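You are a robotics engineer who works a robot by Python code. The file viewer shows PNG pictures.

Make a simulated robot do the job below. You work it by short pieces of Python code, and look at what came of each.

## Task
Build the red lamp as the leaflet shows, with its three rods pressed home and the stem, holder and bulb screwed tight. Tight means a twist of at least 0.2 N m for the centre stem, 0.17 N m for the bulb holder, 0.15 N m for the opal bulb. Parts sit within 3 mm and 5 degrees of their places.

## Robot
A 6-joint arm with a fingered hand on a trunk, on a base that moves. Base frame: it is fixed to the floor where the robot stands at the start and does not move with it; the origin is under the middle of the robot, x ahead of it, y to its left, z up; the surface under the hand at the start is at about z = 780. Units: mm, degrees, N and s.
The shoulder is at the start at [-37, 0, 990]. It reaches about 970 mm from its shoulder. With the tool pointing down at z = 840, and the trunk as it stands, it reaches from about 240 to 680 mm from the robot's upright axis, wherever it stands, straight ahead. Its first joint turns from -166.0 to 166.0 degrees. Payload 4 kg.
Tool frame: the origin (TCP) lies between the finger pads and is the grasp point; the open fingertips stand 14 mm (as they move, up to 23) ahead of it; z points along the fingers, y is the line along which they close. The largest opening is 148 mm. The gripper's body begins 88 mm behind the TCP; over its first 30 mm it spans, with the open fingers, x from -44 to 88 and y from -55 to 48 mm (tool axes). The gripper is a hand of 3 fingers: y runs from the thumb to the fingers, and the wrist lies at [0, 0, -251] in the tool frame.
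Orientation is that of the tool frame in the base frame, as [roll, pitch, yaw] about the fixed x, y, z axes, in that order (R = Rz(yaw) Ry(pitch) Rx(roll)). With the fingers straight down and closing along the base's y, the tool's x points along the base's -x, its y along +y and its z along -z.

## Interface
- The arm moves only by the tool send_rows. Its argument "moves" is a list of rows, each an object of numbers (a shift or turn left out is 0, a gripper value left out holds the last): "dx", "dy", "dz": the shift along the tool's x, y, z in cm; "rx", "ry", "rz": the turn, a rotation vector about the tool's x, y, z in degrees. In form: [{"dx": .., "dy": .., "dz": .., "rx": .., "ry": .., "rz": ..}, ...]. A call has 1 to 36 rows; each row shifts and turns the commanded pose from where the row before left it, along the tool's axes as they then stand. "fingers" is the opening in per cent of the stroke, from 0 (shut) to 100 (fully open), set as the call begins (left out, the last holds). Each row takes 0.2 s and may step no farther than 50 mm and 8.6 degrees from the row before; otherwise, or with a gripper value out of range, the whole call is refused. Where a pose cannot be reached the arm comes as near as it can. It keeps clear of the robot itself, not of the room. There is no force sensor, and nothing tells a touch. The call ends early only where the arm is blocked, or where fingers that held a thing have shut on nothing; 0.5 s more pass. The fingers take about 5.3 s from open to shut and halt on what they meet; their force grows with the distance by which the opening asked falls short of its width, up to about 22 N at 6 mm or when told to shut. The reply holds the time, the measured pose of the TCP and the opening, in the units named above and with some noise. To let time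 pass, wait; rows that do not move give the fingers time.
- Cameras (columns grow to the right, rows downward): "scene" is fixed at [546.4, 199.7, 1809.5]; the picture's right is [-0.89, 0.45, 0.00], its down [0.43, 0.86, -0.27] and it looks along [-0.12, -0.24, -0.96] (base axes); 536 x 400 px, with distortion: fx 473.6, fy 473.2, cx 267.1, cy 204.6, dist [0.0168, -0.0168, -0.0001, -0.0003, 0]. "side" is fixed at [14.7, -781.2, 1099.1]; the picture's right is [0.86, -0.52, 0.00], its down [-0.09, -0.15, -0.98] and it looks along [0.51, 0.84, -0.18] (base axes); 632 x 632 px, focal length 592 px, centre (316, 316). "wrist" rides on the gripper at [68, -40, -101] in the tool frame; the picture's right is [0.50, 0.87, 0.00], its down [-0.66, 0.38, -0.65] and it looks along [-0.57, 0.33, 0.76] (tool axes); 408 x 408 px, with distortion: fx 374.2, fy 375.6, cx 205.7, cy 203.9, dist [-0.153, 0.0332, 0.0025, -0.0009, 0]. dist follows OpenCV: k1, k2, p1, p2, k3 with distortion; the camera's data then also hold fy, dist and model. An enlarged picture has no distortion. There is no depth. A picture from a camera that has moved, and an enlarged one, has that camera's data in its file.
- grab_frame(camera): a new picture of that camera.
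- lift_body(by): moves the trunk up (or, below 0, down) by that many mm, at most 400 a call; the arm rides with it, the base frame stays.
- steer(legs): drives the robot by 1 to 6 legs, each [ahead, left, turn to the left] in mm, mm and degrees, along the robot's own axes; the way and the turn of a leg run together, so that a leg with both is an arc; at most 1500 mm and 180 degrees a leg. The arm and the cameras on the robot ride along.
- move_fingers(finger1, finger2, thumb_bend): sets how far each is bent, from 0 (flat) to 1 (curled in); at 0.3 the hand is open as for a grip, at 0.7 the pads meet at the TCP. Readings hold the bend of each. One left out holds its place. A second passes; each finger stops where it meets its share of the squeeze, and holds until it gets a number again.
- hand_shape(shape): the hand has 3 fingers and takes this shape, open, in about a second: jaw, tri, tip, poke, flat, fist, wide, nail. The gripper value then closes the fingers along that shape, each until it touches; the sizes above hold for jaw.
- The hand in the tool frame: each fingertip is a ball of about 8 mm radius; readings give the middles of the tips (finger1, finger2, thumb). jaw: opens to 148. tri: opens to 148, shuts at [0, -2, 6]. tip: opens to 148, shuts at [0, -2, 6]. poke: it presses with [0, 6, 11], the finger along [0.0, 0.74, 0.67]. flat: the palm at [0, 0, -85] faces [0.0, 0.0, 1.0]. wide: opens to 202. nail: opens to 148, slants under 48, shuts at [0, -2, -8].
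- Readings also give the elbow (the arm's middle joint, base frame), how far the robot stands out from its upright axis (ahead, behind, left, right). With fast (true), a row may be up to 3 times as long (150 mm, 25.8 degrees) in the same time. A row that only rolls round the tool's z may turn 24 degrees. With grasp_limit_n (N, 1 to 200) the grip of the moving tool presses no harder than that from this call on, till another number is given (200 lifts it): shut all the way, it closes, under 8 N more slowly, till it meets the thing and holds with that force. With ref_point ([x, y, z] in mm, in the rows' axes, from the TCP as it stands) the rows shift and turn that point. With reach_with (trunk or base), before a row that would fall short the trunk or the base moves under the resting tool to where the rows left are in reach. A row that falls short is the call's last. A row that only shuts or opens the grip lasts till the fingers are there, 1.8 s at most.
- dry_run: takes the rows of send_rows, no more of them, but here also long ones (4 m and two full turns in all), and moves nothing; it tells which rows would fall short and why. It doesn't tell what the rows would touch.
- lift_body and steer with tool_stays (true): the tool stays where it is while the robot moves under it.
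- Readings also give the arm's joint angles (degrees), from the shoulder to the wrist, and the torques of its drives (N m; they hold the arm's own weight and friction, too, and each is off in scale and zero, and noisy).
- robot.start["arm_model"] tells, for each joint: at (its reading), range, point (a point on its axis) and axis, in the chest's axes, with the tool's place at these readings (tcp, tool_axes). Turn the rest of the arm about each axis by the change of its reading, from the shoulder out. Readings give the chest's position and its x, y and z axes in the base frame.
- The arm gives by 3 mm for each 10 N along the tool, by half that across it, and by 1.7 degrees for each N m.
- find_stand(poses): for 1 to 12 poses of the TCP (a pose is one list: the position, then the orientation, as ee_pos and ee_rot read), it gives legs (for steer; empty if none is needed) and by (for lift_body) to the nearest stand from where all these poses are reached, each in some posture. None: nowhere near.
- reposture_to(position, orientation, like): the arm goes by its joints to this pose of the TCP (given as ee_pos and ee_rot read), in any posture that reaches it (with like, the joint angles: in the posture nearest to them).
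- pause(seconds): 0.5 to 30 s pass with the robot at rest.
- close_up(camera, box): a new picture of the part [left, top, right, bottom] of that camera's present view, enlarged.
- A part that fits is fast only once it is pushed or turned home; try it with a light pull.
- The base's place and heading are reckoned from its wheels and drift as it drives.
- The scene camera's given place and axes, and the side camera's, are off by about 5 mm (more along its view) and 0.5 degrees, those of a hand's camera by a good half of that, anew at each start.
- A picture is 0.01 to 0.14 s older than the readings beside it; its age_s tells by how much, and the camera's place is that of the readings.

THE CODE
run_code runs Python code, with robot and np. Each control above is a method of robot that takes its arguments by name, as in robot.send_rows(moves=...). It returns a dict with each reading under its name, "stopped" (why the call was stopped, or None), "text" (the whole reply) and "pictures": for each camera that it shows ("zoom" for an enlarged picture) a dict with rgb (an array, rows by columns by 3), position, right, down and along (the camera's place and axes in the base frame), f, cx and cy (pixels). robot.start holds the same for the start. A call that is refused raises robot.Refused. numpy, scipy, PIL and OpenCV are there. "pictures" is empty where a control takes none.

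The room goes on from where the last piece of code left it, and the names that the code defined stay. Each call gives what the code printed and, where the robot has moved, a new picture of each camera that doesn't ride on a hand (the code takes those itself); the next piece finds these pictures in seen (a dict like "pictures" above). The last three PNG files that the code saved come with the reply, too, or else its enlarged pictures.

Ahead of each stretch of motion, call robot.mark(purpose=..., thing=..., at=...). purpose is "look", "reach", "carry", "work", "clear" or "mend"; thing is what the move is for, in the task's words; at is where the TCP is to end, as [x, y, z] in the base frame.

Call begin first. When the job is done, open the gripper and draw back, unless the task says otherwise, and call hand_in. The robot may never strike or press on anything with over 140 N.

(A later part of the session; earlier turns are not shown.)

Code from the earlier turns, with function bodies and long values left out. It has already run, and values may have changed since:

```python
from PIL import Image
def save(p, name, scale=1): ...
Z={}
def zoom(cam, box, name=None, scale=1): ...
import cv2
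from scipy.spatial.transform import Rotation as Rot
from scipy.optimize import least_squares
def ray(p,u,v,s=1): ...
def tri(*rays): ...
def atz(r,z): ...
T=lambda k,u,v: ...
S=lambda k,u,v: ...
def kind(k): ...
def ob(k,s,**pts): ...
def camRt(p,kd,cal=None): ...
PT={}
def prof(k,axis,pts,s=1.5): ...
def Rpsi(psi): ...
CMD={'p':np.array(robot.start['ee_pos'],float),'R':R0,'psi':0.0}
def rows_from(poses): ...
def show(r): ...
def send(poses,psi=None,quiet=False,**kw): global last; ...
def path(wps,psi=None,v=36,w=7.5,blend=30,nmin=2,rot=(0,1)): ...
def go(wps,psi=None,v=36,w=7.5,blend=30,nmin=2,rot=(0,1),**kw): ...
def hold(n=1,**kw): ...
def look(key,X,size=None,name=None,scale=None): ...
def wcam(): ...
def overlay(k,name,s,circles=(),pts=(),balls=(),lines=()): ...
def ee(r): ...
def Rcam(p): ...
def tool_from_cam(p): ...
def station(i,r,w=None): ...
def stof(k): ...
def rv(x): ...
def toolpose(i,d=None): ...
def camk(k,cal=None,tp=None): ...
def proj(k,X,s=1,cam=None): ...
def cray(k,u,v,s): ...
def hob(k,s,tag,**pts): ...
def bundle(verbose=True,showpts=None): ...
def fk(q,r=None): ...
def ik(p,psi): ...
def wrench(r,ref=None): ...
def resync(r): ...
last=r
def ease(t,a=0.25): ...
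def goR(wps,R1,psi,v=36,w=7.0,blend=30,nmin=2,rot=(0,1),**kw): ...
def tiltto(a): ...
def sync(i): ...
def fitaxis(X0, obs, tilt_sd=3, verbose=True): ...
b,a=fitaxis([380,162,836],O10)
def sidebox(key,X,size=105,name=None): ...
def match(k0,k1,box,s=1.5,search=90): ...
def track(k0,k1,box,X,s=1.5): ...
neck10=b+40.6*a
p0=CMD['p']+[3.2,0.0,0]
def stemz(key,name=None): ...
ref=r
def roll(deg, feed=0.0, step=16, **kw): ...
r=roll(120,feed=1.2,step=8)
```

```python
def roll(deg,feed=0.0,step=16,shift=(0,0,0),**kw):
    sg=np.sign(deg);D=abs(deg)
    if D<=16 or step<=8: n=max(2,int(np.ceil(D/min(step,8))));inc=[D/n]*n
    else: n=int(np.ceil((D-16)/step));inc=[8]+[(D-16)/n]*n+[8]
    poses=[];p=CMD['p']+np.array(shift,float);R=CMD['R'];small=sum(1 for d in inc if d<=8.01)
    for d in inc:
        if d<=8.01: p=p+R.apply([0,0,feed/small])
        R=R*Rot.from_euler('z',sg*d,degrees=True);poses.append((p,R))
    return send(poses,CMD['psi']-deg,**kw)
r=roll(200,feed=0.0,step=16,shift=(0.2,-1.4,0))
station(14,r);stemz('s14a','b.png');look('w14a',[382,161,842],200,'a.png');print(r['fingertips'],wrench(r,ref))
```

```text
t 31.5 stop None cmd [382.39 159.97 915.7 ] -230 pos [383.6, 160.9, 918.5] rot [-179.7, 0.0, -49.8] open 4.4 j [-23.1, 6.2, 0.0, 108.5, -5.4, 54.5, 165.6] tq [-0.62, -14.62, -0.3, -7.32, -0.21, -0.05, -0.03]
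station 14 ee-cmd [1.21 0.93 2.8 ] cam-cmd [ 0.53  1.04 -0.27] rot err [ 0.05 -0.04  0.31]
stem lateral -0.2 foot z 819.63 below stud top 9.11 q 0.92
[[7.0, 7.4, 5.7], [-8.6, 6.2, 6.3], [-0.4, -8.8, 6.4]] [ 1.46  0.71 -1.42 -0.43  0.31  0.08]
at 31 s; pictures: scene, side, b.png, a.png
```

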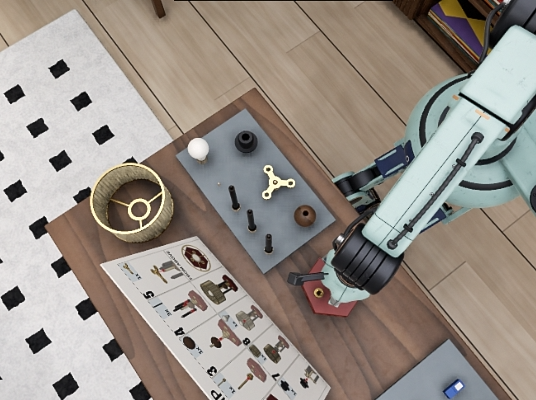

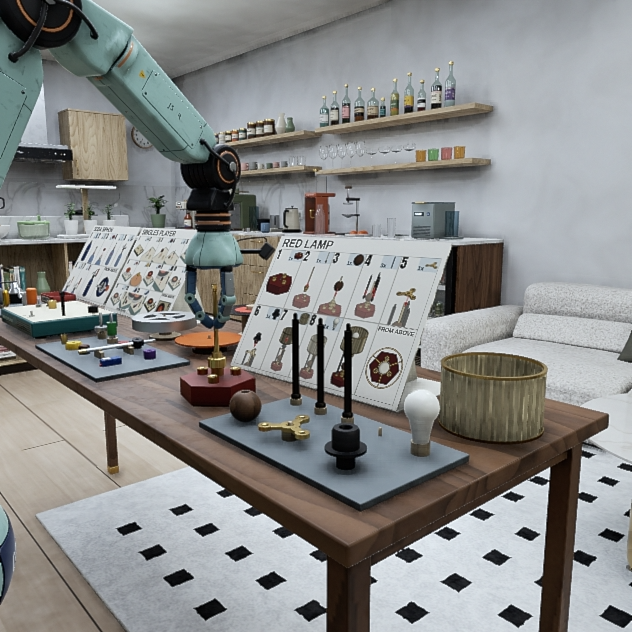

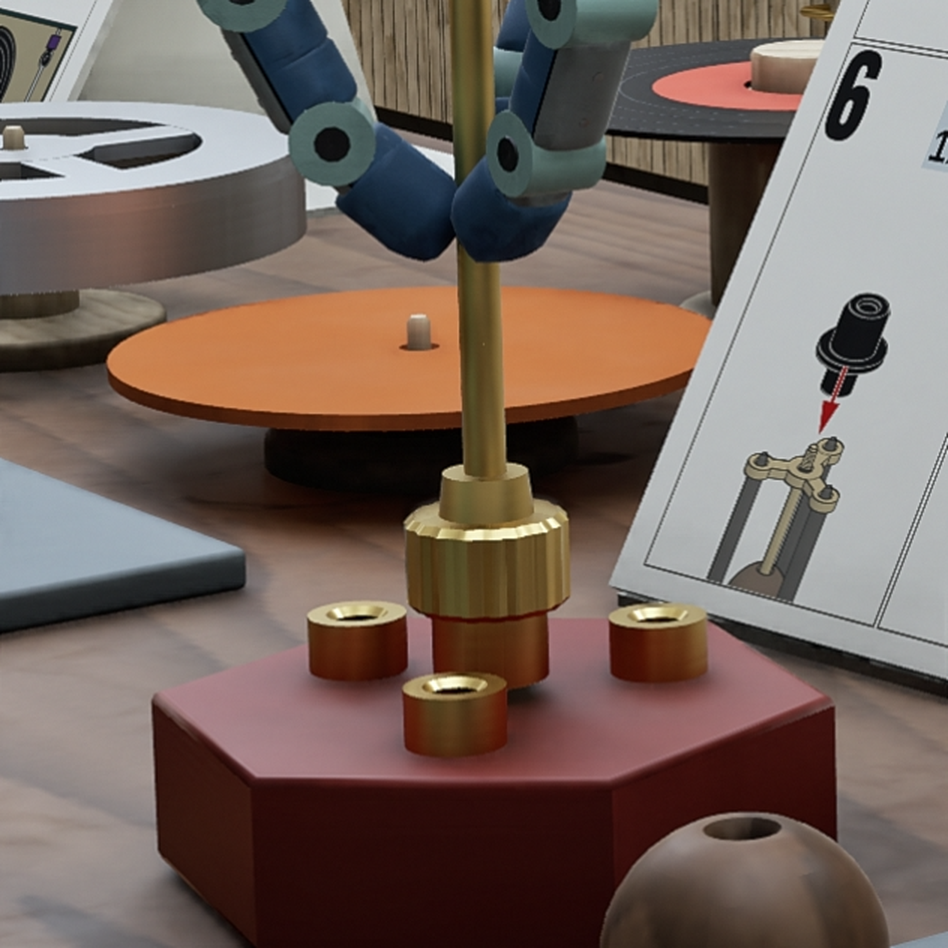

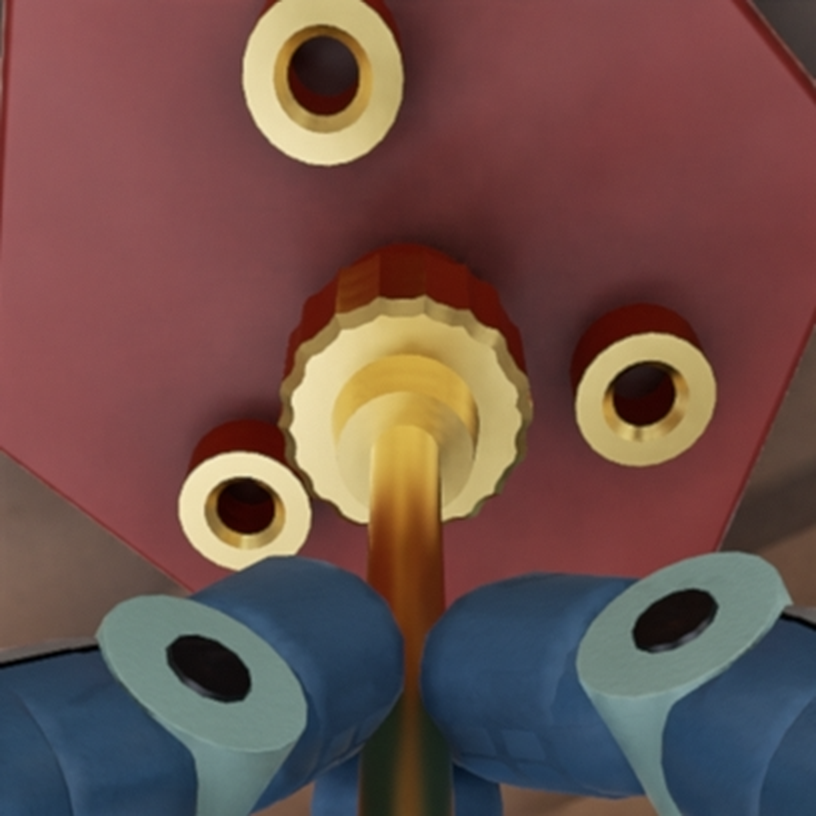

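```python
ob('w12a',2,sockB=(190,188),sockA=(657,212));ob('w13a',2,sockA=(167,187),sockC=(635,211));ob('w14a',2,sockB=(323,79),sockA=(646,399),sockC=(245,511))
bundle(showpts=['stud','sockA','sockB','sockC'])
for i in (12,13,14): print(toolpose(i)[0]-PT['stud'])
def rewind(deg,opening,lift=0):
    p=CMD['p']+[0,0,lift];R=CMD['R'];poses=[(CMD['p'],R),(p,R)] if lift else [(p,R)]
    n=int(np.ceil((deg-24)/23.5))
    for d in [12]+[(deg-24)/n]*n+[12]:
        R=R*Rot.from_euler('z',-d,degrees=True);poses.append((p,R))
    return send(poses,CMD['psi']+deg,fingers=opening)
r=rewind(332,18);print(r['fingertips']);free=r;stemz('s15a')
r=hold(1,fingers=0,grasp_limit_n=8);print(r['fingertips'],wrench(r,free))
r=roll(332,feed=0.8,step=20)
station(15,r);stemz('s15a','b.png');look('w15a',[382,161,842],200,'a.png');print(r['fingertips'],wrench(r,free))
```

```text
cost 24.902855982331907 {'side': array([ 0.76,  0.  ,  3.47,  0.16, -0.1 ,  0.03]), 'scene': array([-2.91, -3.06,  8.24,  0.24, -0.24,  0.03]), 'wrist': array([-0.26,  0.76,  4.52, -0.13,  0.  , -0.05])}
{'To25d': array([ 36.49,   8.63, -15.61]), 'o100d': array([ 77.95,   8.35, -16.91]), 'o100m': array([ 66.45,   9.06, -49.05]), 'o25bd': array([ 42.65,   8.31, -11.13]), 'o25d': array([ 42.09,   8.67, -11.05]), 'o25m': array([ 53.43,   9.35, -42.86])}
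st 0 [ 0.14 -0.18 -0.4  -0.04 -0.   -0.05] true-cmd [ 0.47 -0.83 -0.46]
st 1 [-0.29 -0.05  0.18 -0.04  0.11  0.09] true-cmd [ 1.15 -1.63 -0.72]
st 4 [ 0.17 -0.32 -0.04 -0.03  0.01  0.  ] true-cmd [ 0.27 -0.18 -0.13]
st 6 [-0.02  0.21 -0.03  0.03  0.08 -0.04] true-cmd [ 1.42 -0.23 -0.01]
st 10 [-0.41  0.42  0.33  0.03  0.02  0.01] true-cmd [-2.67 -1.24  0.51]
st 12 [ 0.1   0.16 -0.11  0.01 -0.01  0.  ] true-cmd [ 0.77 -0.21  0.02]
st 13 [ 0.22  0.37  0.15  0.02 -0.01  0.01] true-cmd [ 0.61 -1.33  0.35]
st 14 [ 0.06 -0.56 -0.04 -0.03  0.01 -0.02] true-cmd [0.83 0.44 0.77]
stud [382.31 160.21 828.69]
sockA [363.98 131.79 827.78]
sockB [416.33 158.65 827.82]
sockC [366.84 190.56 827.81]
[ 0.64  0.94 88.24]
[ 0.49 -0.17 87.36]
[ 0.91  0.2  87.78]
t 36.1 stop None cmd [382.39 159.97 915.7 ] 102 pos [384.0, 158.3, 916.2] rot [-179.9, 0.2, -77.8] open 27.0 j [-22.9, 6.3, 0.0, 108.5, -5.3, 54.5, -166.7] tq [-0.51, -14.27, -0.47, -6.81, 0.12, -0.12, 0.06]
[[17.3, 11.1, 6.3], [-18.0, 10.5, 6.1], [0.2, -20.8, 5.7]]
stem lateral 0.16 foot z 819.62 below stud top 9.07 q 0.92
t 37.8 stop None cmd [382.39 159.97 915.7 ] 102 pos [384.2, 158.6, 916.0] rot [-180.0, 0.2, -78.0] open 2.3 j [-22.9, 6.3, 0.0, 108.5, -5.3, 54.5, -166.4] tq [-1.08, -14.7, -0.29, -7.51, -0.02, 0.17, -0.02]
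[[7.2, 4.2, 6.0], [-9.4, 6.1, 6.0], [0.0, -9.3, 6.2]] [ 1.17  1.71  2.38 -0.66  0.51  0.08]
t 41.8 stop None cmd [382.39 159.97 914.9 ] -230 pos [381.2, 160.8, 914.9] rot [-179.7, 0.5, -49.8] open 0.9 j [-22.8, 6.1, 0.0, 108.9, -4.9, 54.3, 165.1] tq [0.35, -14.68, -0.44, -8.08, -0.61, -0.75, 0.13]
station 15 ee-cmd [-1.19  0.83 -0.  ] cam-cmd [-0.15 -1.11 -0.17] rot err [0.4  0.13 0.22]
stem lateral 0.17 foot z 818.82 below stud top 9.87 q 0.92
[[5.5, 6.5, 4.7], [-7.9, 4.7, 5.8], [-0.2, -10.1, 6.5]] [ 3.1  -0.53  0.32 -0.46 -0.2  -0.07]
at 42 s; pictures: scene, side, b.png, a.png
```

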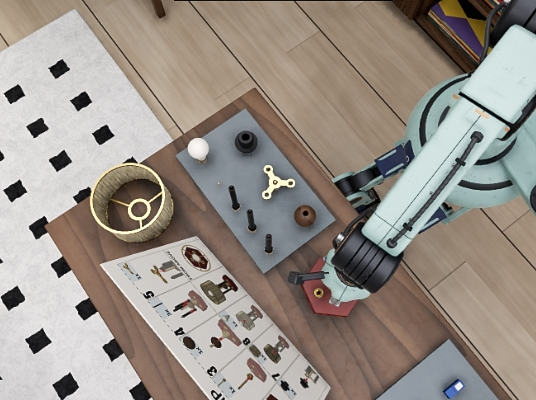

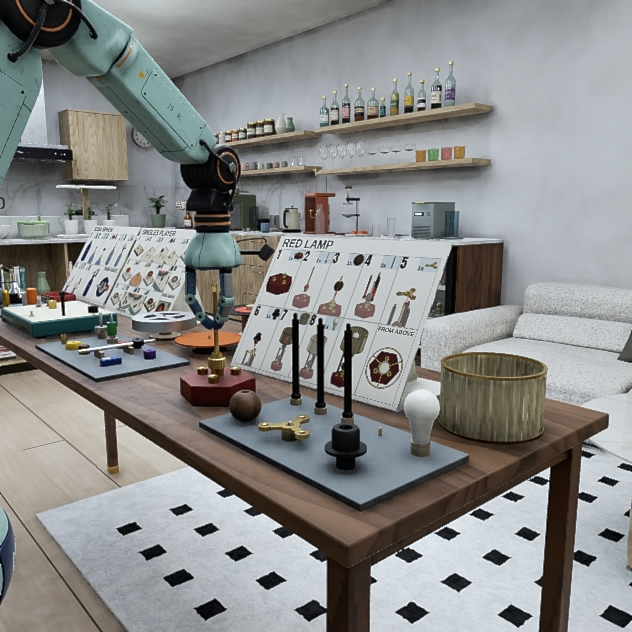

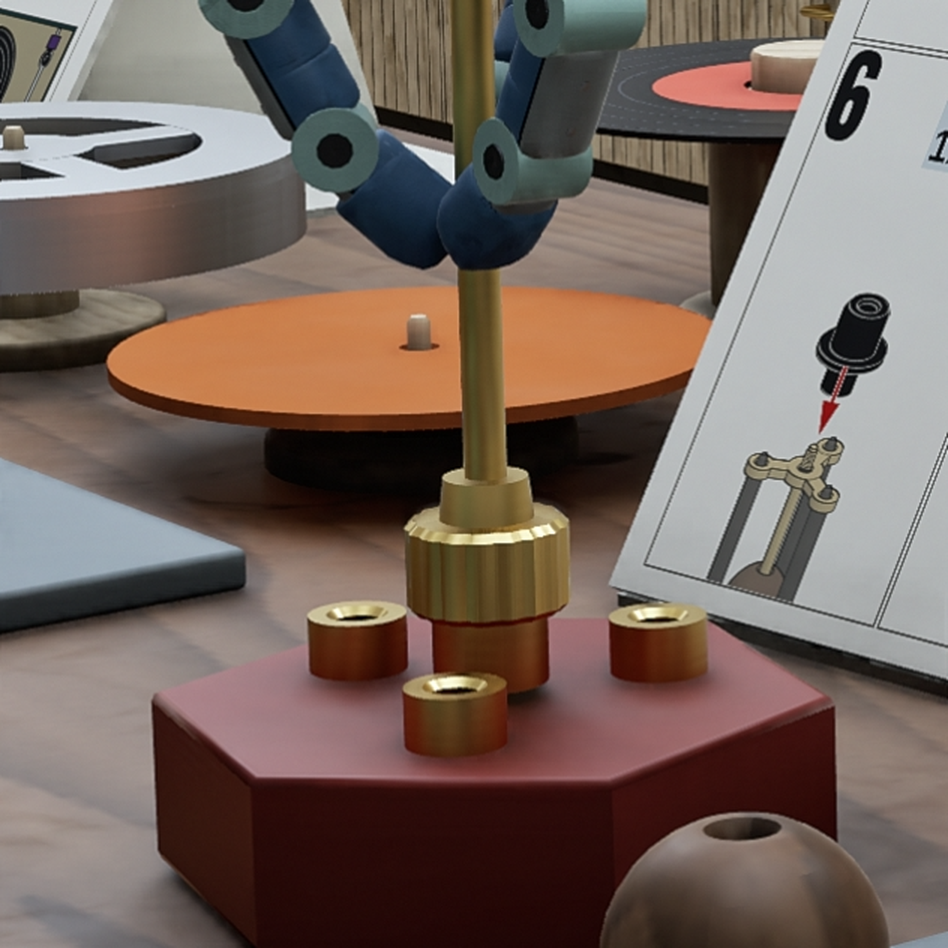

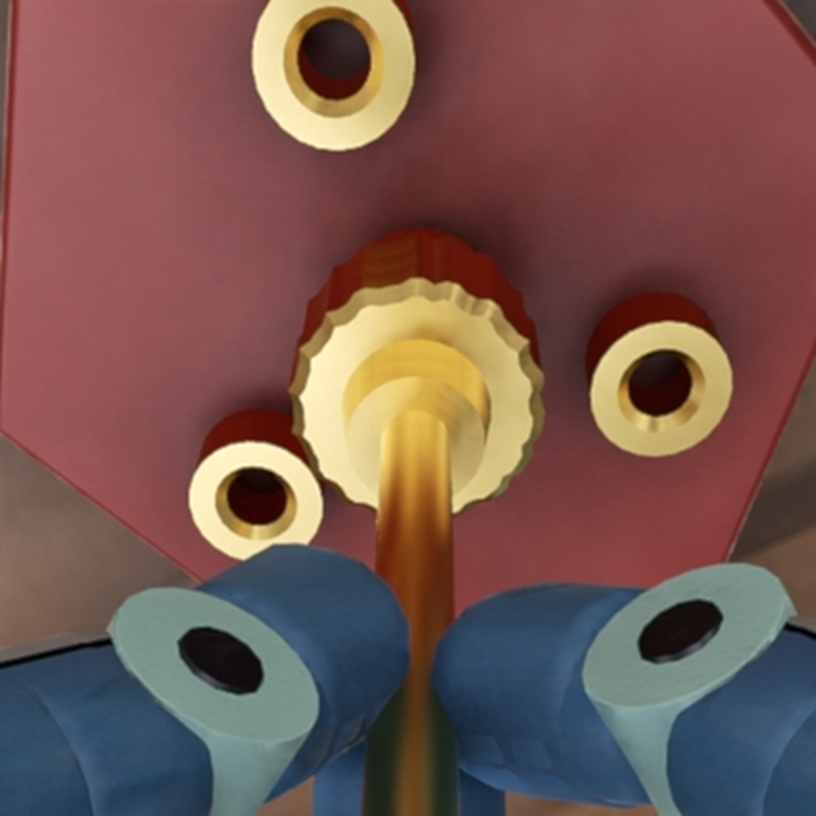

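```python
for i in (16,17):
    r=rewind(332,16);free=r
    r=hold(1,fingers=0,grasp_limit_n=6,quiet=True)
    r=roll(332,feed=0.8,step=20)
    station(i,r);stemz(f's{i}a','b.png');print(r['fingertips'],wrench(r,free))
    if r['stopped']: break
look('w17a',[382,161,842],200,'a.png');look('s17b',[382,161,825],50,'b.png')
```

```text
t 46.5 stop None cmd [382.39 159.97 914.9 ] 102 pos [381.9, 159.9, 915.5] rot [-180.0, 0.0, -77.7] open 22.6 j [-23.0, 6.3, 0.0, 108.6, -5.5, 54.4, -166.4] tq [-0.25, -14.53, -0.19, -7.45, 0.11, 0.02, 0.05]
t 51.8 stop None cmd [382.4  159.98 914.1 ] -230 pos [384.5, 160.0, 914.2] rot [-179.8, 0.0, -50.1] open 2.1 j [-23.0, 6.4, 0.0, 108.7, -5.4, 54.2, 165.9] tq [0.43, -16.11, -0.12, -6.87, -0.26, 0.51, 0.08]
station 16 ee-cmd [2.1  0.02 0.1 ] cam-cmd [ 0.69  0.46 -0.25] rot err [ 0.09 -0.05 -0.03]
stem lateral 0.45 foot z 817.99 below stud top 10.7 q 0.92
[[9.7, 3.7, 5.5], [-10.2, 5.0, 6.0], [0.2, -7.5, 6.5]] [-4.21 -3.34  2.42  0.19 -0.82 -0.03]
t 56.3 stop None cmd [382.4  159.98 914.1 ] 102 pos [384.2, 159.8, 914.6] rot [179.9, 0.3, -77.8] open 23.6 j [-22.9, 6.5, 0.0, 108.5, -5.2, 54.4, -166.6] tq [-1.14, -14.69, -0.27, -6.78, 0.04, -0.12, 0.05]
t 61.8 stop None cmd [382.4  159.98 913.3 ] -230 pos [383.0, 161.3, 914.4] rot [-179.5, 0.4, -50.2] open 3.0 j [-22.9, 6.4, 0.0, 108.6, -4.8, 54.1, 165.4] tq [0.57, -15.4, -0.15, -5.72, -0.32, 0.74, -0.07]
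station 17 ee-cmd [0.6  1.32 1.1 ] cam-cmd [1.87 2.05 0.25] rot err [ 0.51  0.03 -0.06]
stem lateral 0.33 foot z 817.44 below stud top 11.25 q 0.93
[[8.7, 2.2, 5.1], [-9.3, 4.6, 4.9], [0.2, -8.5, 4.8]] [-2.4  -5.61  1.43  0.71  0.02  0.12]
at 62 s; pictures: scene, side, a.png, b.png
```

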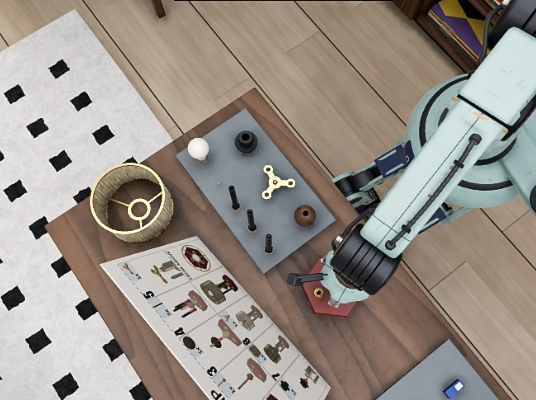

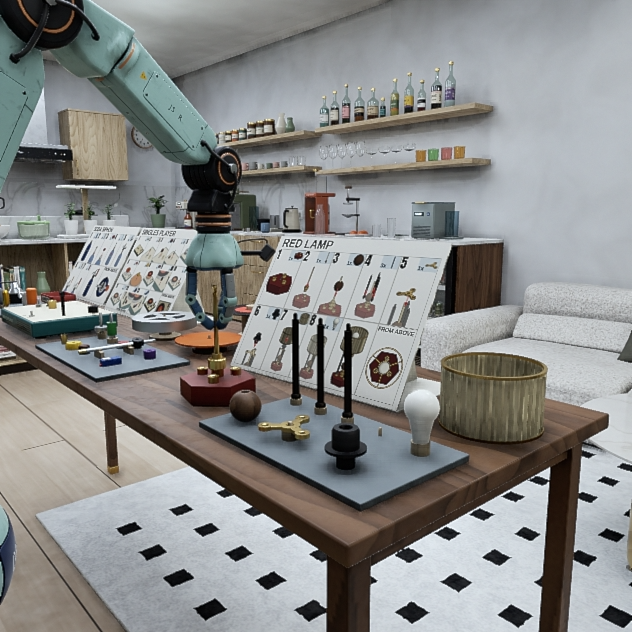

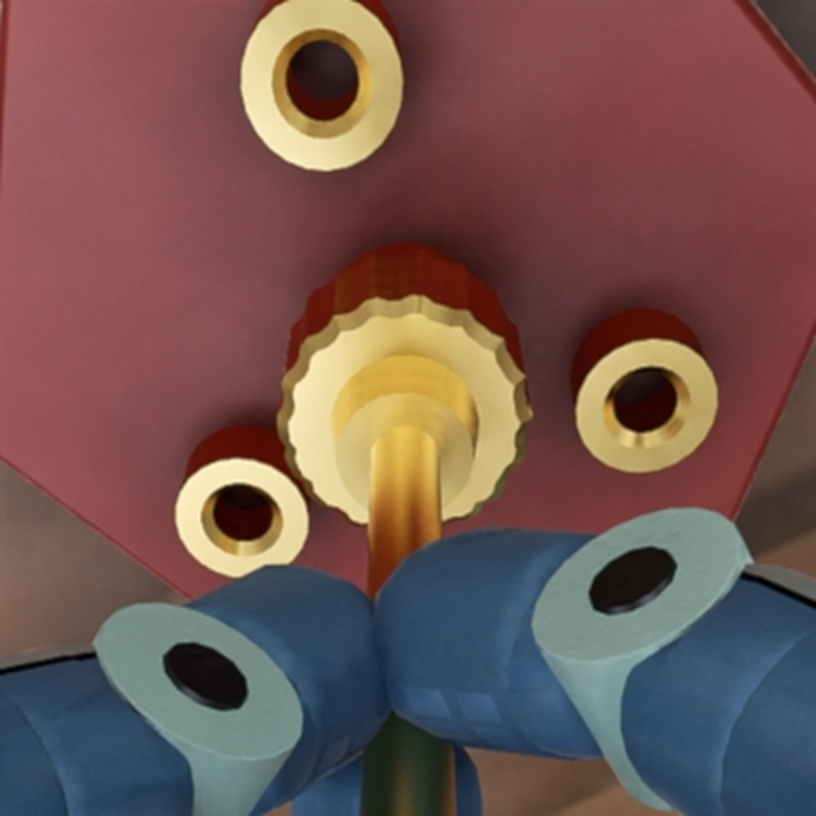

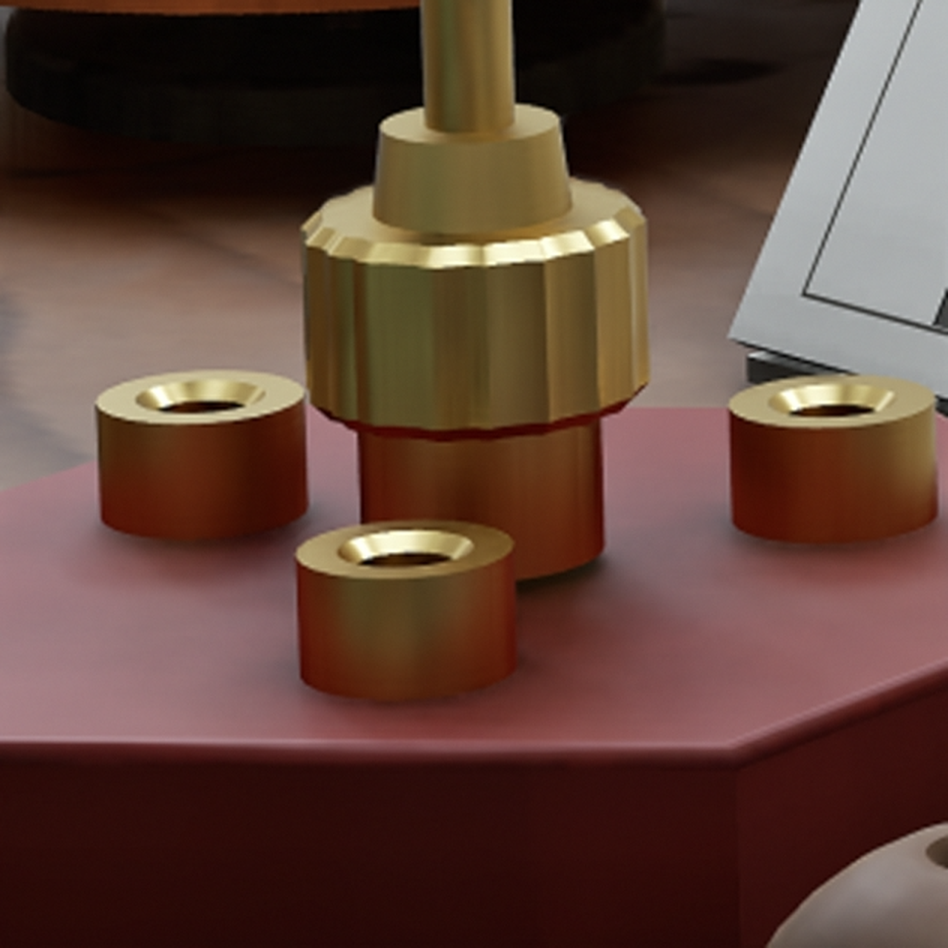

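```python
def zcirc(k,s,c,rad,pts):
    out=[]
    for u,v in pts:
        o,d=cray(k,u,v,s);A=d[:2]@d[:2];B=2*d[:2]@(o[:2]-c[:2]);C=(o[:2]-c[:2])@(o[:2]-c[:2])-rad*rad
        t=(-B-np.sqrt(max(B*B-4*A*C,0)))/2/A;out.append(round(float(o[2]+t*d[2]),2))
    return out
print(zcirc('s17b',1.5,PT['sockA'],9.5,[(408,701),(406,578)]),zcirc('s17b',1.5,PT['sockC'],9.5,[(205,540)]),zcirc('s17b',1.5,PT['sockB'],9.5,[(834,543)]),zcirc('s17b',1.5,PT['stud'],11.05,[(530,578),(570,570)]))
im=Image.fromarray(Z['s17b']['rgb']).crop((300,330,440,430)).resize((1120,800),Image.BICUBIC);im.save('a.png')
look('s17c',[382,161,990],110,'b.png')
look('t17a',[382,161,1000],110,'c.png')
```

```text
[816.46, 827.6] [816.45] [816.66] [817.97, 817.88]
at 62 s; pictures: a.png, b.png, c.png
```

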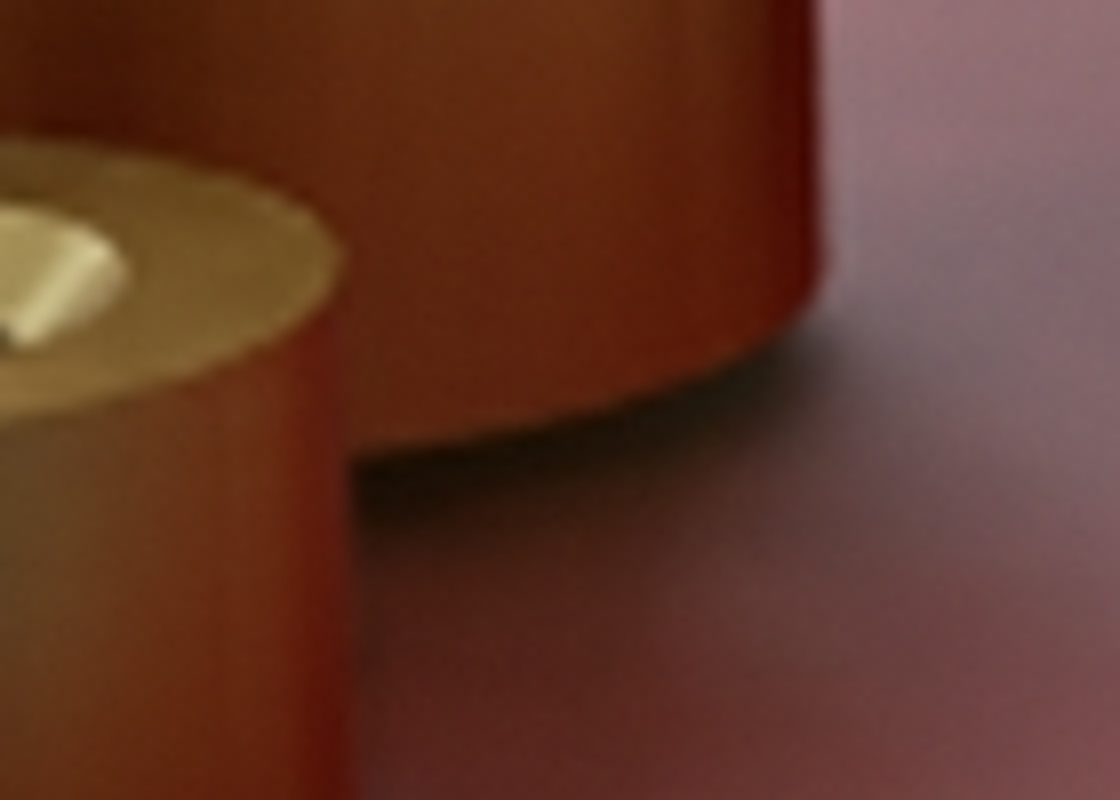

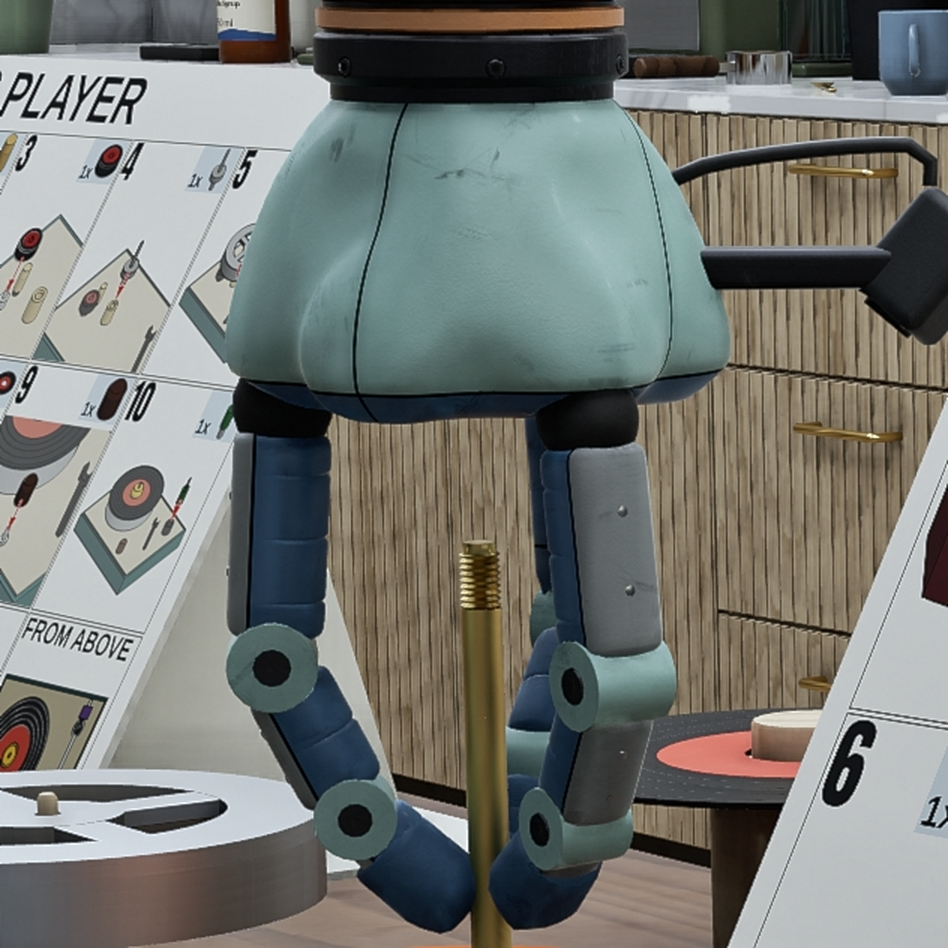

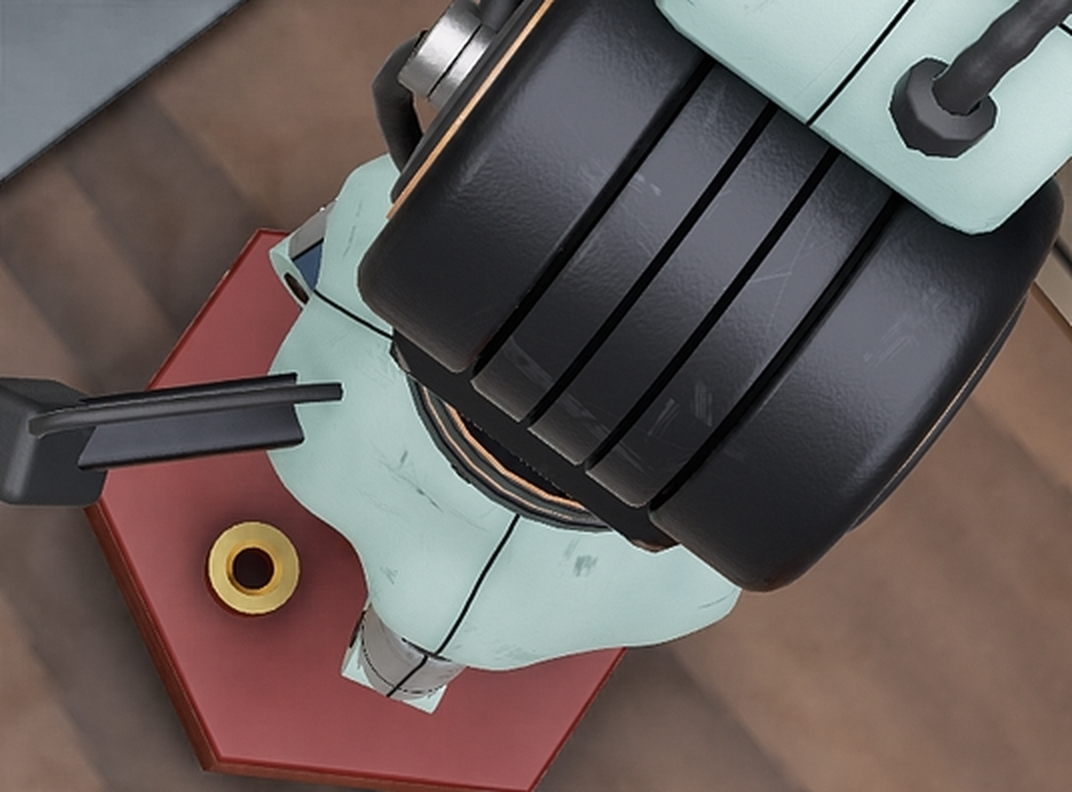

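```python
r=rewind(332,16);free=r;stemz('s18a')
r=hold(1,fingers=0,grasp_limit_n=5);print(r['fingertips'])
r=roll(332,feed=0.8,step=20)
station(18,r);stemz('s18a');print(r['fingertips'],wrench(r,free))
look('w18a',[382,161,842],200,'a.png');look('s18b',[382,161,825],50,'b.png')
```

```text
t 66.2 stop None cmd [382.4  159.98 913.3 ] 102 pos [381.4, 160.6, 913.4] rot [-179.7, 0.0, -77.9] open 21.7 j [-23.1, 6.4, 0.0, 108.8, -5.6, 54.1, -166.3] tq [-1.24, -15.29, -0.44, -7.16, -0.06, -0.15, 0.04]
stem lateral 0.32 foot z 817.44 below stud top 11.25 q 0.93
t 67.3 stop None cmd [382.4  159.98 913.3 ] 102 pos [381.3, 160.6, 913.2] rot [-179.8, -0.1, -78.0] open 2.1 j [-23.1, 6.4, 0.0, 108.9, -5.6, 54.0, -166.0] tq [-0.74, -14.94, -0.32, -7.66, 0.03, 0.09, 0.02]
[[8.2, 4.7, 6.3], [-9.3, 5.4, 7.2], [0.4, -9.4, 5.9]]
t 71.3 stop None cmd [382.4  159.98 912.5 ] -230 pos [383.7, 159.8, 914.1] rot [-179.6, 0.2, -50.1] open 3.2 j [-22.9, 6.4, 0.0, 108.9, -5.1, 53.8, 165.6] tq [-0.99, -15.02, -0.5, -5.58, 0.03, 0.56, -0.05]
station 18 ee-cmd [ 1.3  -0.18  1.6 ] cam-cmd [ 0.65  0.24 -0.72] rot err [ 0.28 -0.01 -0.07]
stem lateral 0.32 foot z 816.84 below stud top 11.85 q 0.91
[[7.6, 2.8, 5.6], [-9.2, 6.4, 6.0], [0.4, -9.4, 5.9]] [-3.43 -2.2  -0.61  0.41 -0.14  0.09]
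at 71 s; pictures: scene, side, a.png, b.png
```

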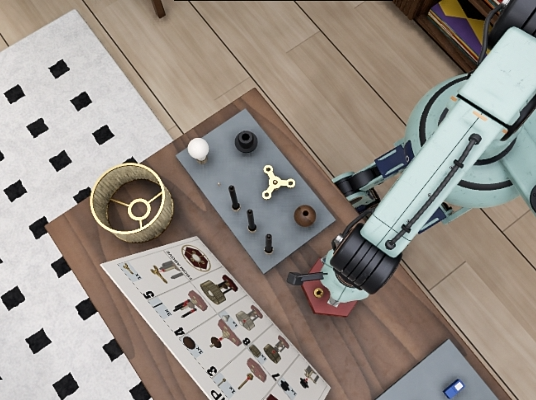

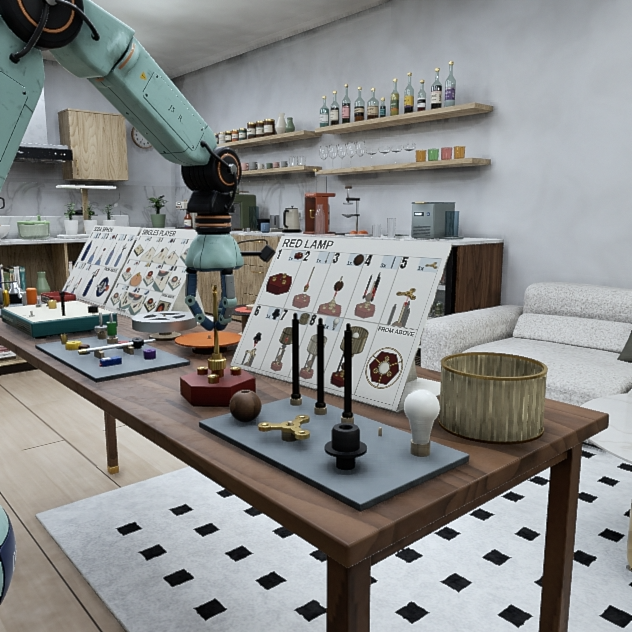

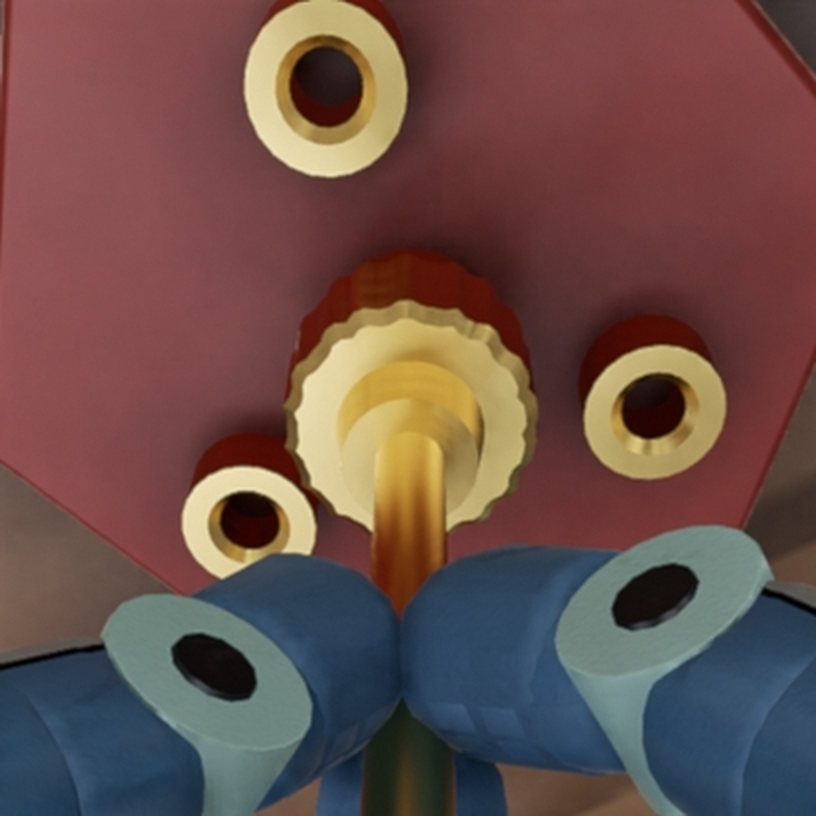

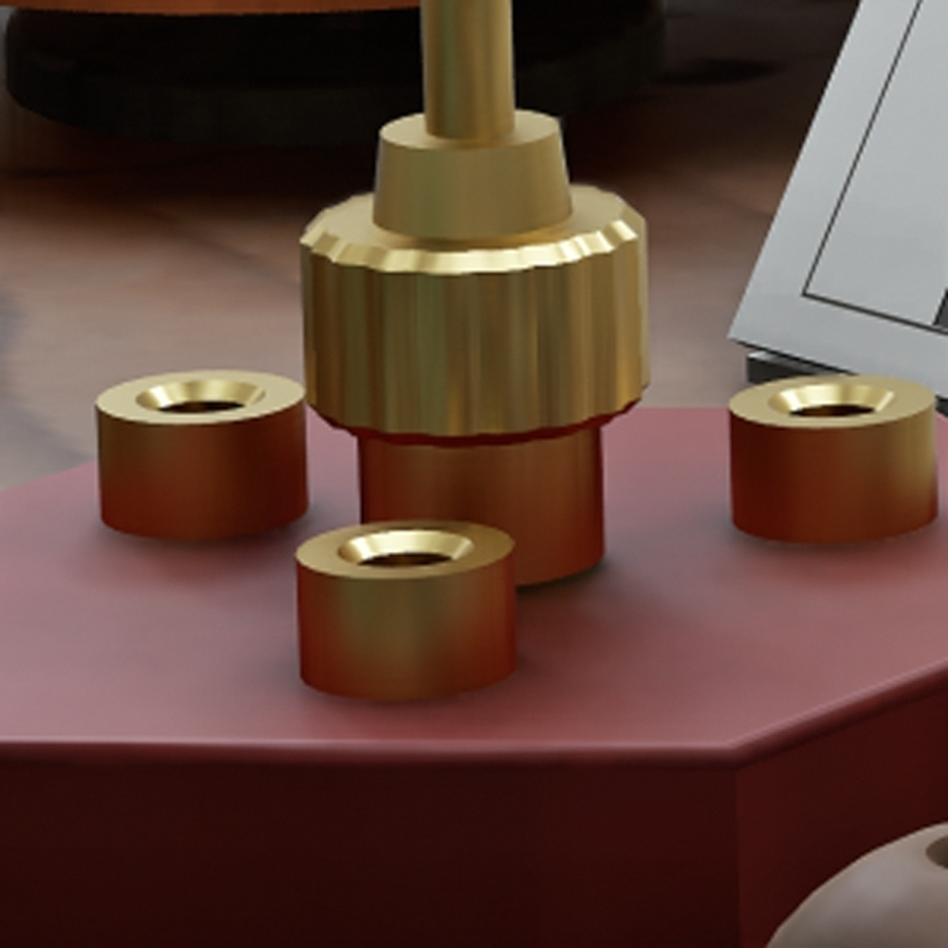

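```python
r=rewind(332,16);free=r
r=hold(1,fingers=0,grasp_limit_n=7.5);print(r['fingertips'])
r=roll(166,feed=0.3,step=17);stemz('s19a');print(r['fingertips'],wrench(r,free))
r=roll(166,feed=0.3,step=17)
station(19,r);stemz('s19a');print(r['fingertips'],wrench(r,free))
look('w19a',[382,161,842],200,'a.png');look('s19b',[382,161,825],50,'b.png')
```

```text
t 75.9 stop None cmd [382.4  159.98 912.5 ] 102 pos [383.2, 159.7, 914.1] rot [179.8, 0.1, -77.5] open 22.9 j [-23.0, 6.7, 0.0, 108.5, -5.3, 54.4, -166.8] tq [-0.94, -14.99, -0.27, -6.97, 0.05, -0.13, 0.1]
t 77.4 stop None cmd [382.4  159.98 912.5 ] 102 pos [383.5, 161.4, 912.7] rot [179.7, 0.1, -77.8] open 2.4 j [-23.0, 6.7, 0.0, 108.6, -5.3, 54.3, -166.5] tq [-0.68, -15.54, -0.23, -7.38, -0.03, 0.04, 0.02]
[[8.7, 4.9, 6.2], [-8.3, 5.0, 6.8], [0.2, -9.0, 6.8]]
t 80.0 stop None cmd [382.4  159.98 912.2 ] -64 pos [383.0, 161.4, 912.3] rot [-180.0, -0.1, 116.1] open 2.4 j [-23.0, 6.7, 0.0, 108.6, -5.3, 54.3, -0.5] tq [0.3, -14.73, -0.39, -8.83, -0.2, -0.52, 0.03]
stem lateral 0.18 foot z 816.58 below stud top 12.11 q 0.91
[[8.3, 6.3, 6.0], [-8.8, 4.4, 6.4], [0.2, -9.0, 6.8]] [ 7.33 -0.46  0.84  0.05  1.37  0.07]
t 82.5 stop None cmd [382.4  159.98 911.9 ] -230 pos [383.7, 159.0, 912.1] rot [-179.8, -0.1, -50.3] open 2.4 j [-22.9, 6.6, 0.0, 108.8, -5.6, 53.9, 165.9] tq [-0.85, -15.15, -0.5, -7.86, 0.26, -0.27, 0.06]
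station 19 ee-cmd [ 1.3  -0.98  0.2 ] cam-cmd [ 1.38 -1.32 -0.12] rot err [-0.03  0.02 -0.07]
stem lateral 0.29 foot z 816.38 below stud top 12.31 q 0.89
[[7.8, 3.9, 5.9], [-8.3, 7.1, 6.6], [0.2, -9.0, 6.8]] [2.59 0.47 1.04 0.2  0.65 0.04]
at 82 s; pictures: scene, side, a.png, b.png
```

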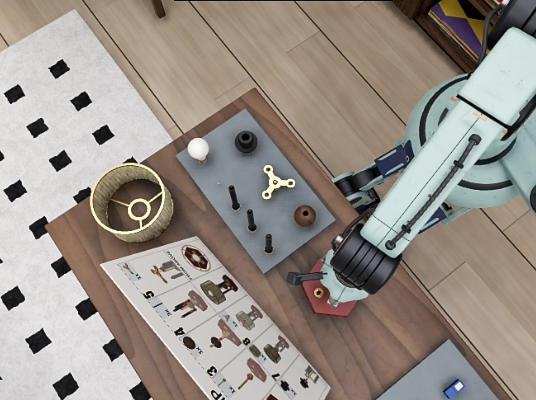

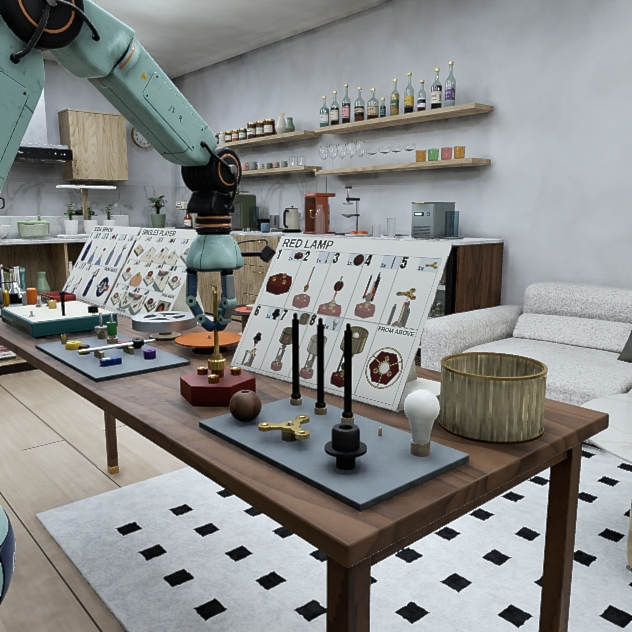

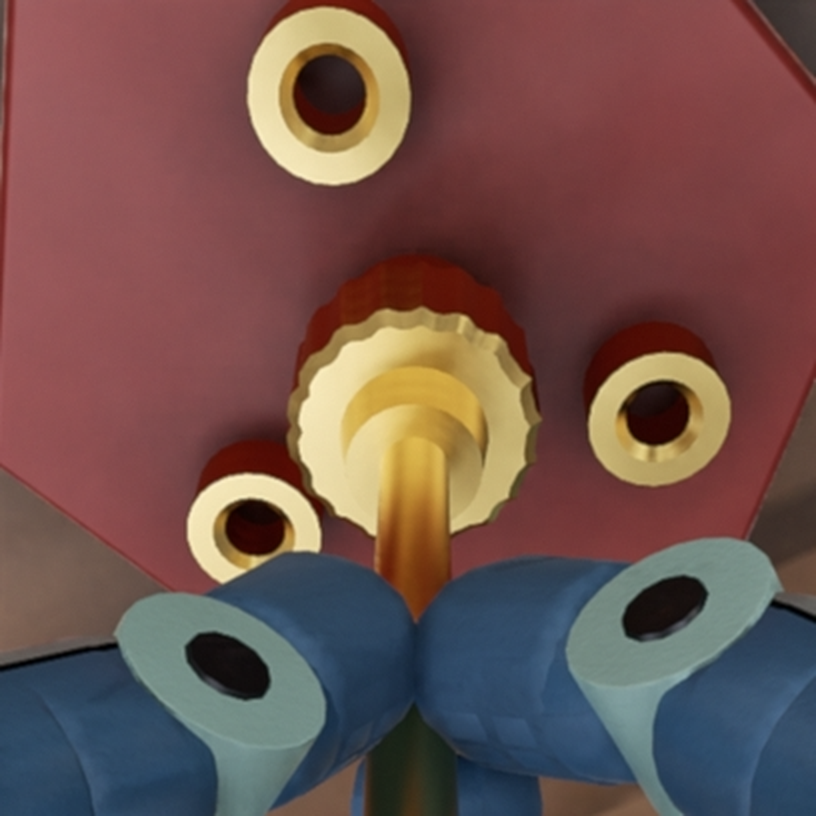

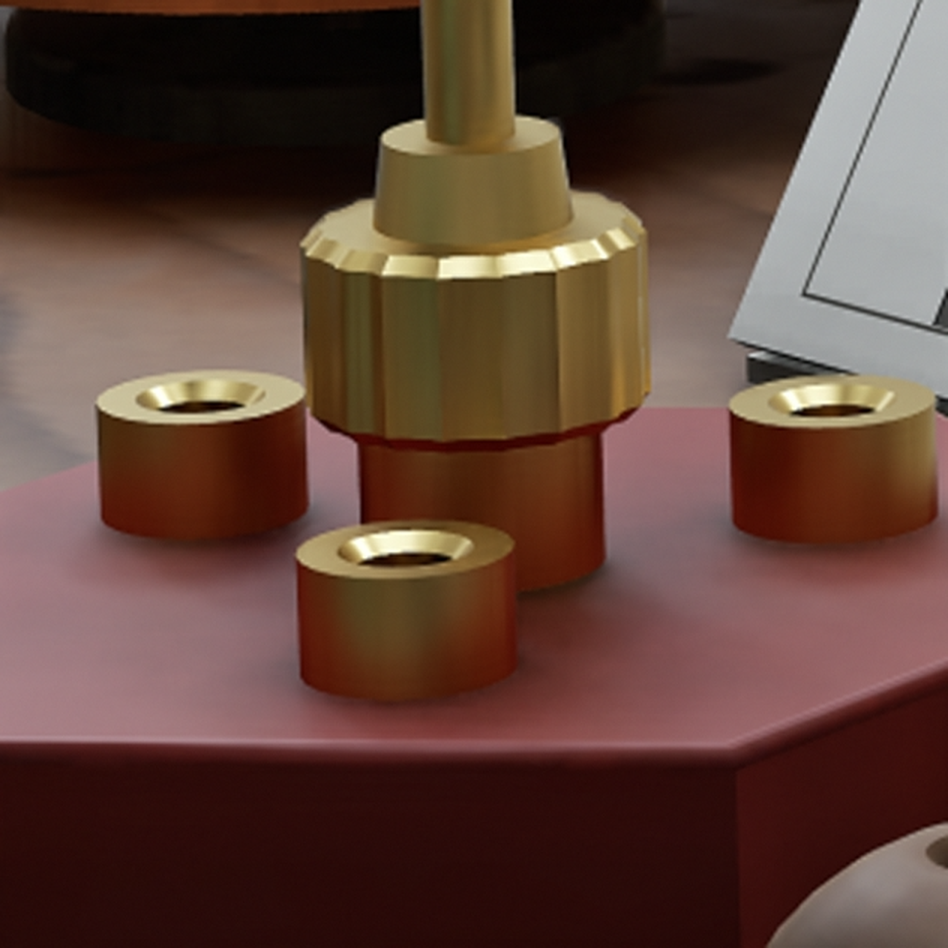

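```python
print('knob',zcirc('s19b',1.5,PT['stud'],15.6,[(476,279),(478,440)]),zcirc('s19b',1.5,PT['stud'],14.3,[(476,257),(478,450)]))
im=Image.fromarray(Z['s19b']['rgb']).crop((190,330,440,480)).resize((1250,750),Image.BICUBIC);im=im.point(lambda v:min(255,int(v*1.8)));im.save('a.png')
for n in ['sockA','sockB','sockC']: d=PT[n]-PT['stud'];print(n,np.degrees(np.arctan2(d[1],d[0])),np.hypot(*d[:2]))
def ikR(p,R,q0=None):
    q0=np.array(q0 if q0 is not None else last['joint angles'],float);Rt=R.as_matrix()
    def f(q):
        a,Rq=fk(q);return np.r_[a-p,Rot.from_matrix(Rq@Rt.T).as_rotvec()*300,q[2]]
    s=least_squares(f,q0);return s.x,round(s.cost,2)
def knobpose(az,th=30,dl=5,zc=843.5):
    # thumb and lean toward azimuth az
    R=Rot.from_euler('z',az,degrees=True)*Rot.from_euler('y',th,degrees=True)*Rpsi(90)
    return np.array([*PT['stud'][:2],zc])-R.apply([0,dl,5.8]),R
q=np.array(last['joint angles'],float)
for az in range(40,330,20):
    p,R=knobpose(az);q,c=ikR(p,R,q);print(az,q,c,p+R.apply([0,0,-251]))
```

```text
knob [847.38, 832.5] [849.08, 831.23]
sockA -122.81625536183098 33.82044156740032
sockB -2.629119423530871 34.04888189311674
sockC 117.01211019200194 34.05980301930763
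40 [-26.37  31.5   -0.    85.5  -11.53  82.44 171.81] 0.0 [ 483.99  245.53 1063.4 ]
60 [-30.84  29.56  -0.    90.05 -19.98  78.62 160.64] 0.0 [ 448.68  275.16 1063.4 ]
80 [-34.8   26.35  -0.    96.97 -28.48  72.47 150.4 ] 0.0 [ 405.36  290.93 1063.4 ]
100 [-37.92  22.2    0.   105.44 -37.29  64.58 141.11] 0.0 [ 359.26  290.93 1063.4 ]
120 [-39.73  17.44  -0.   114.59 -46.83  55.4  132.57] 0.0 [ 315.95  275.16 1063.4 ]
140 [-39.63  12.39  -0.   123.55 -57.5   45.1  124.35] 0.0 [ 280.64  245.53 1063.4 ]
160 [-36.9    7.51   0.   131.33 -69.59  33.49 115.94] 0.0 [ 257.59  205.61 1063.4 ]
180 [-31.07   3.55   0.   136.82 -83.32  20.15 107.16] 0.0 [ 249.58  160.21 1063.4 ]
200 [ -22.77    1.51   -0.    138.94 -103.42    5.16  103.29] 0.0 [ 257.59  114.82 1063.4 ]
220 [ -14.22    2.11    0.    137.17 -103.    -10.45   78.95] 0.0 [ 280.64   74.9  1063.4 ]
240 [  -7.84    5.06    0.    131.96 -118.05  -24.93   71.61] 0.0 [ 315.95   45.27 1063.4 ]
260 [  -4.57    9.46   -0.    124.34 -130.01  -37.87   63.21] 0.0 [ 359.26   29.5  1063.4 ]
280 [  -4.08   14.45   -0.    115.45 -140.37  -49.48   54.84] 0.0 [ 405.36   29.5  1063.4 ]
300 [  -5.65   19.48   -0.    106.28 -149.58  -59.89   46.16] 0.0 [ 448.68   45.27 1063.4 ]
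320 [  -8.62   24.11   -0.     97.72 -158.11  -68.96   36.78] 0.0 [ 483.99   74.9  1063.4 ]
at 82 s; pictures: a.png
```

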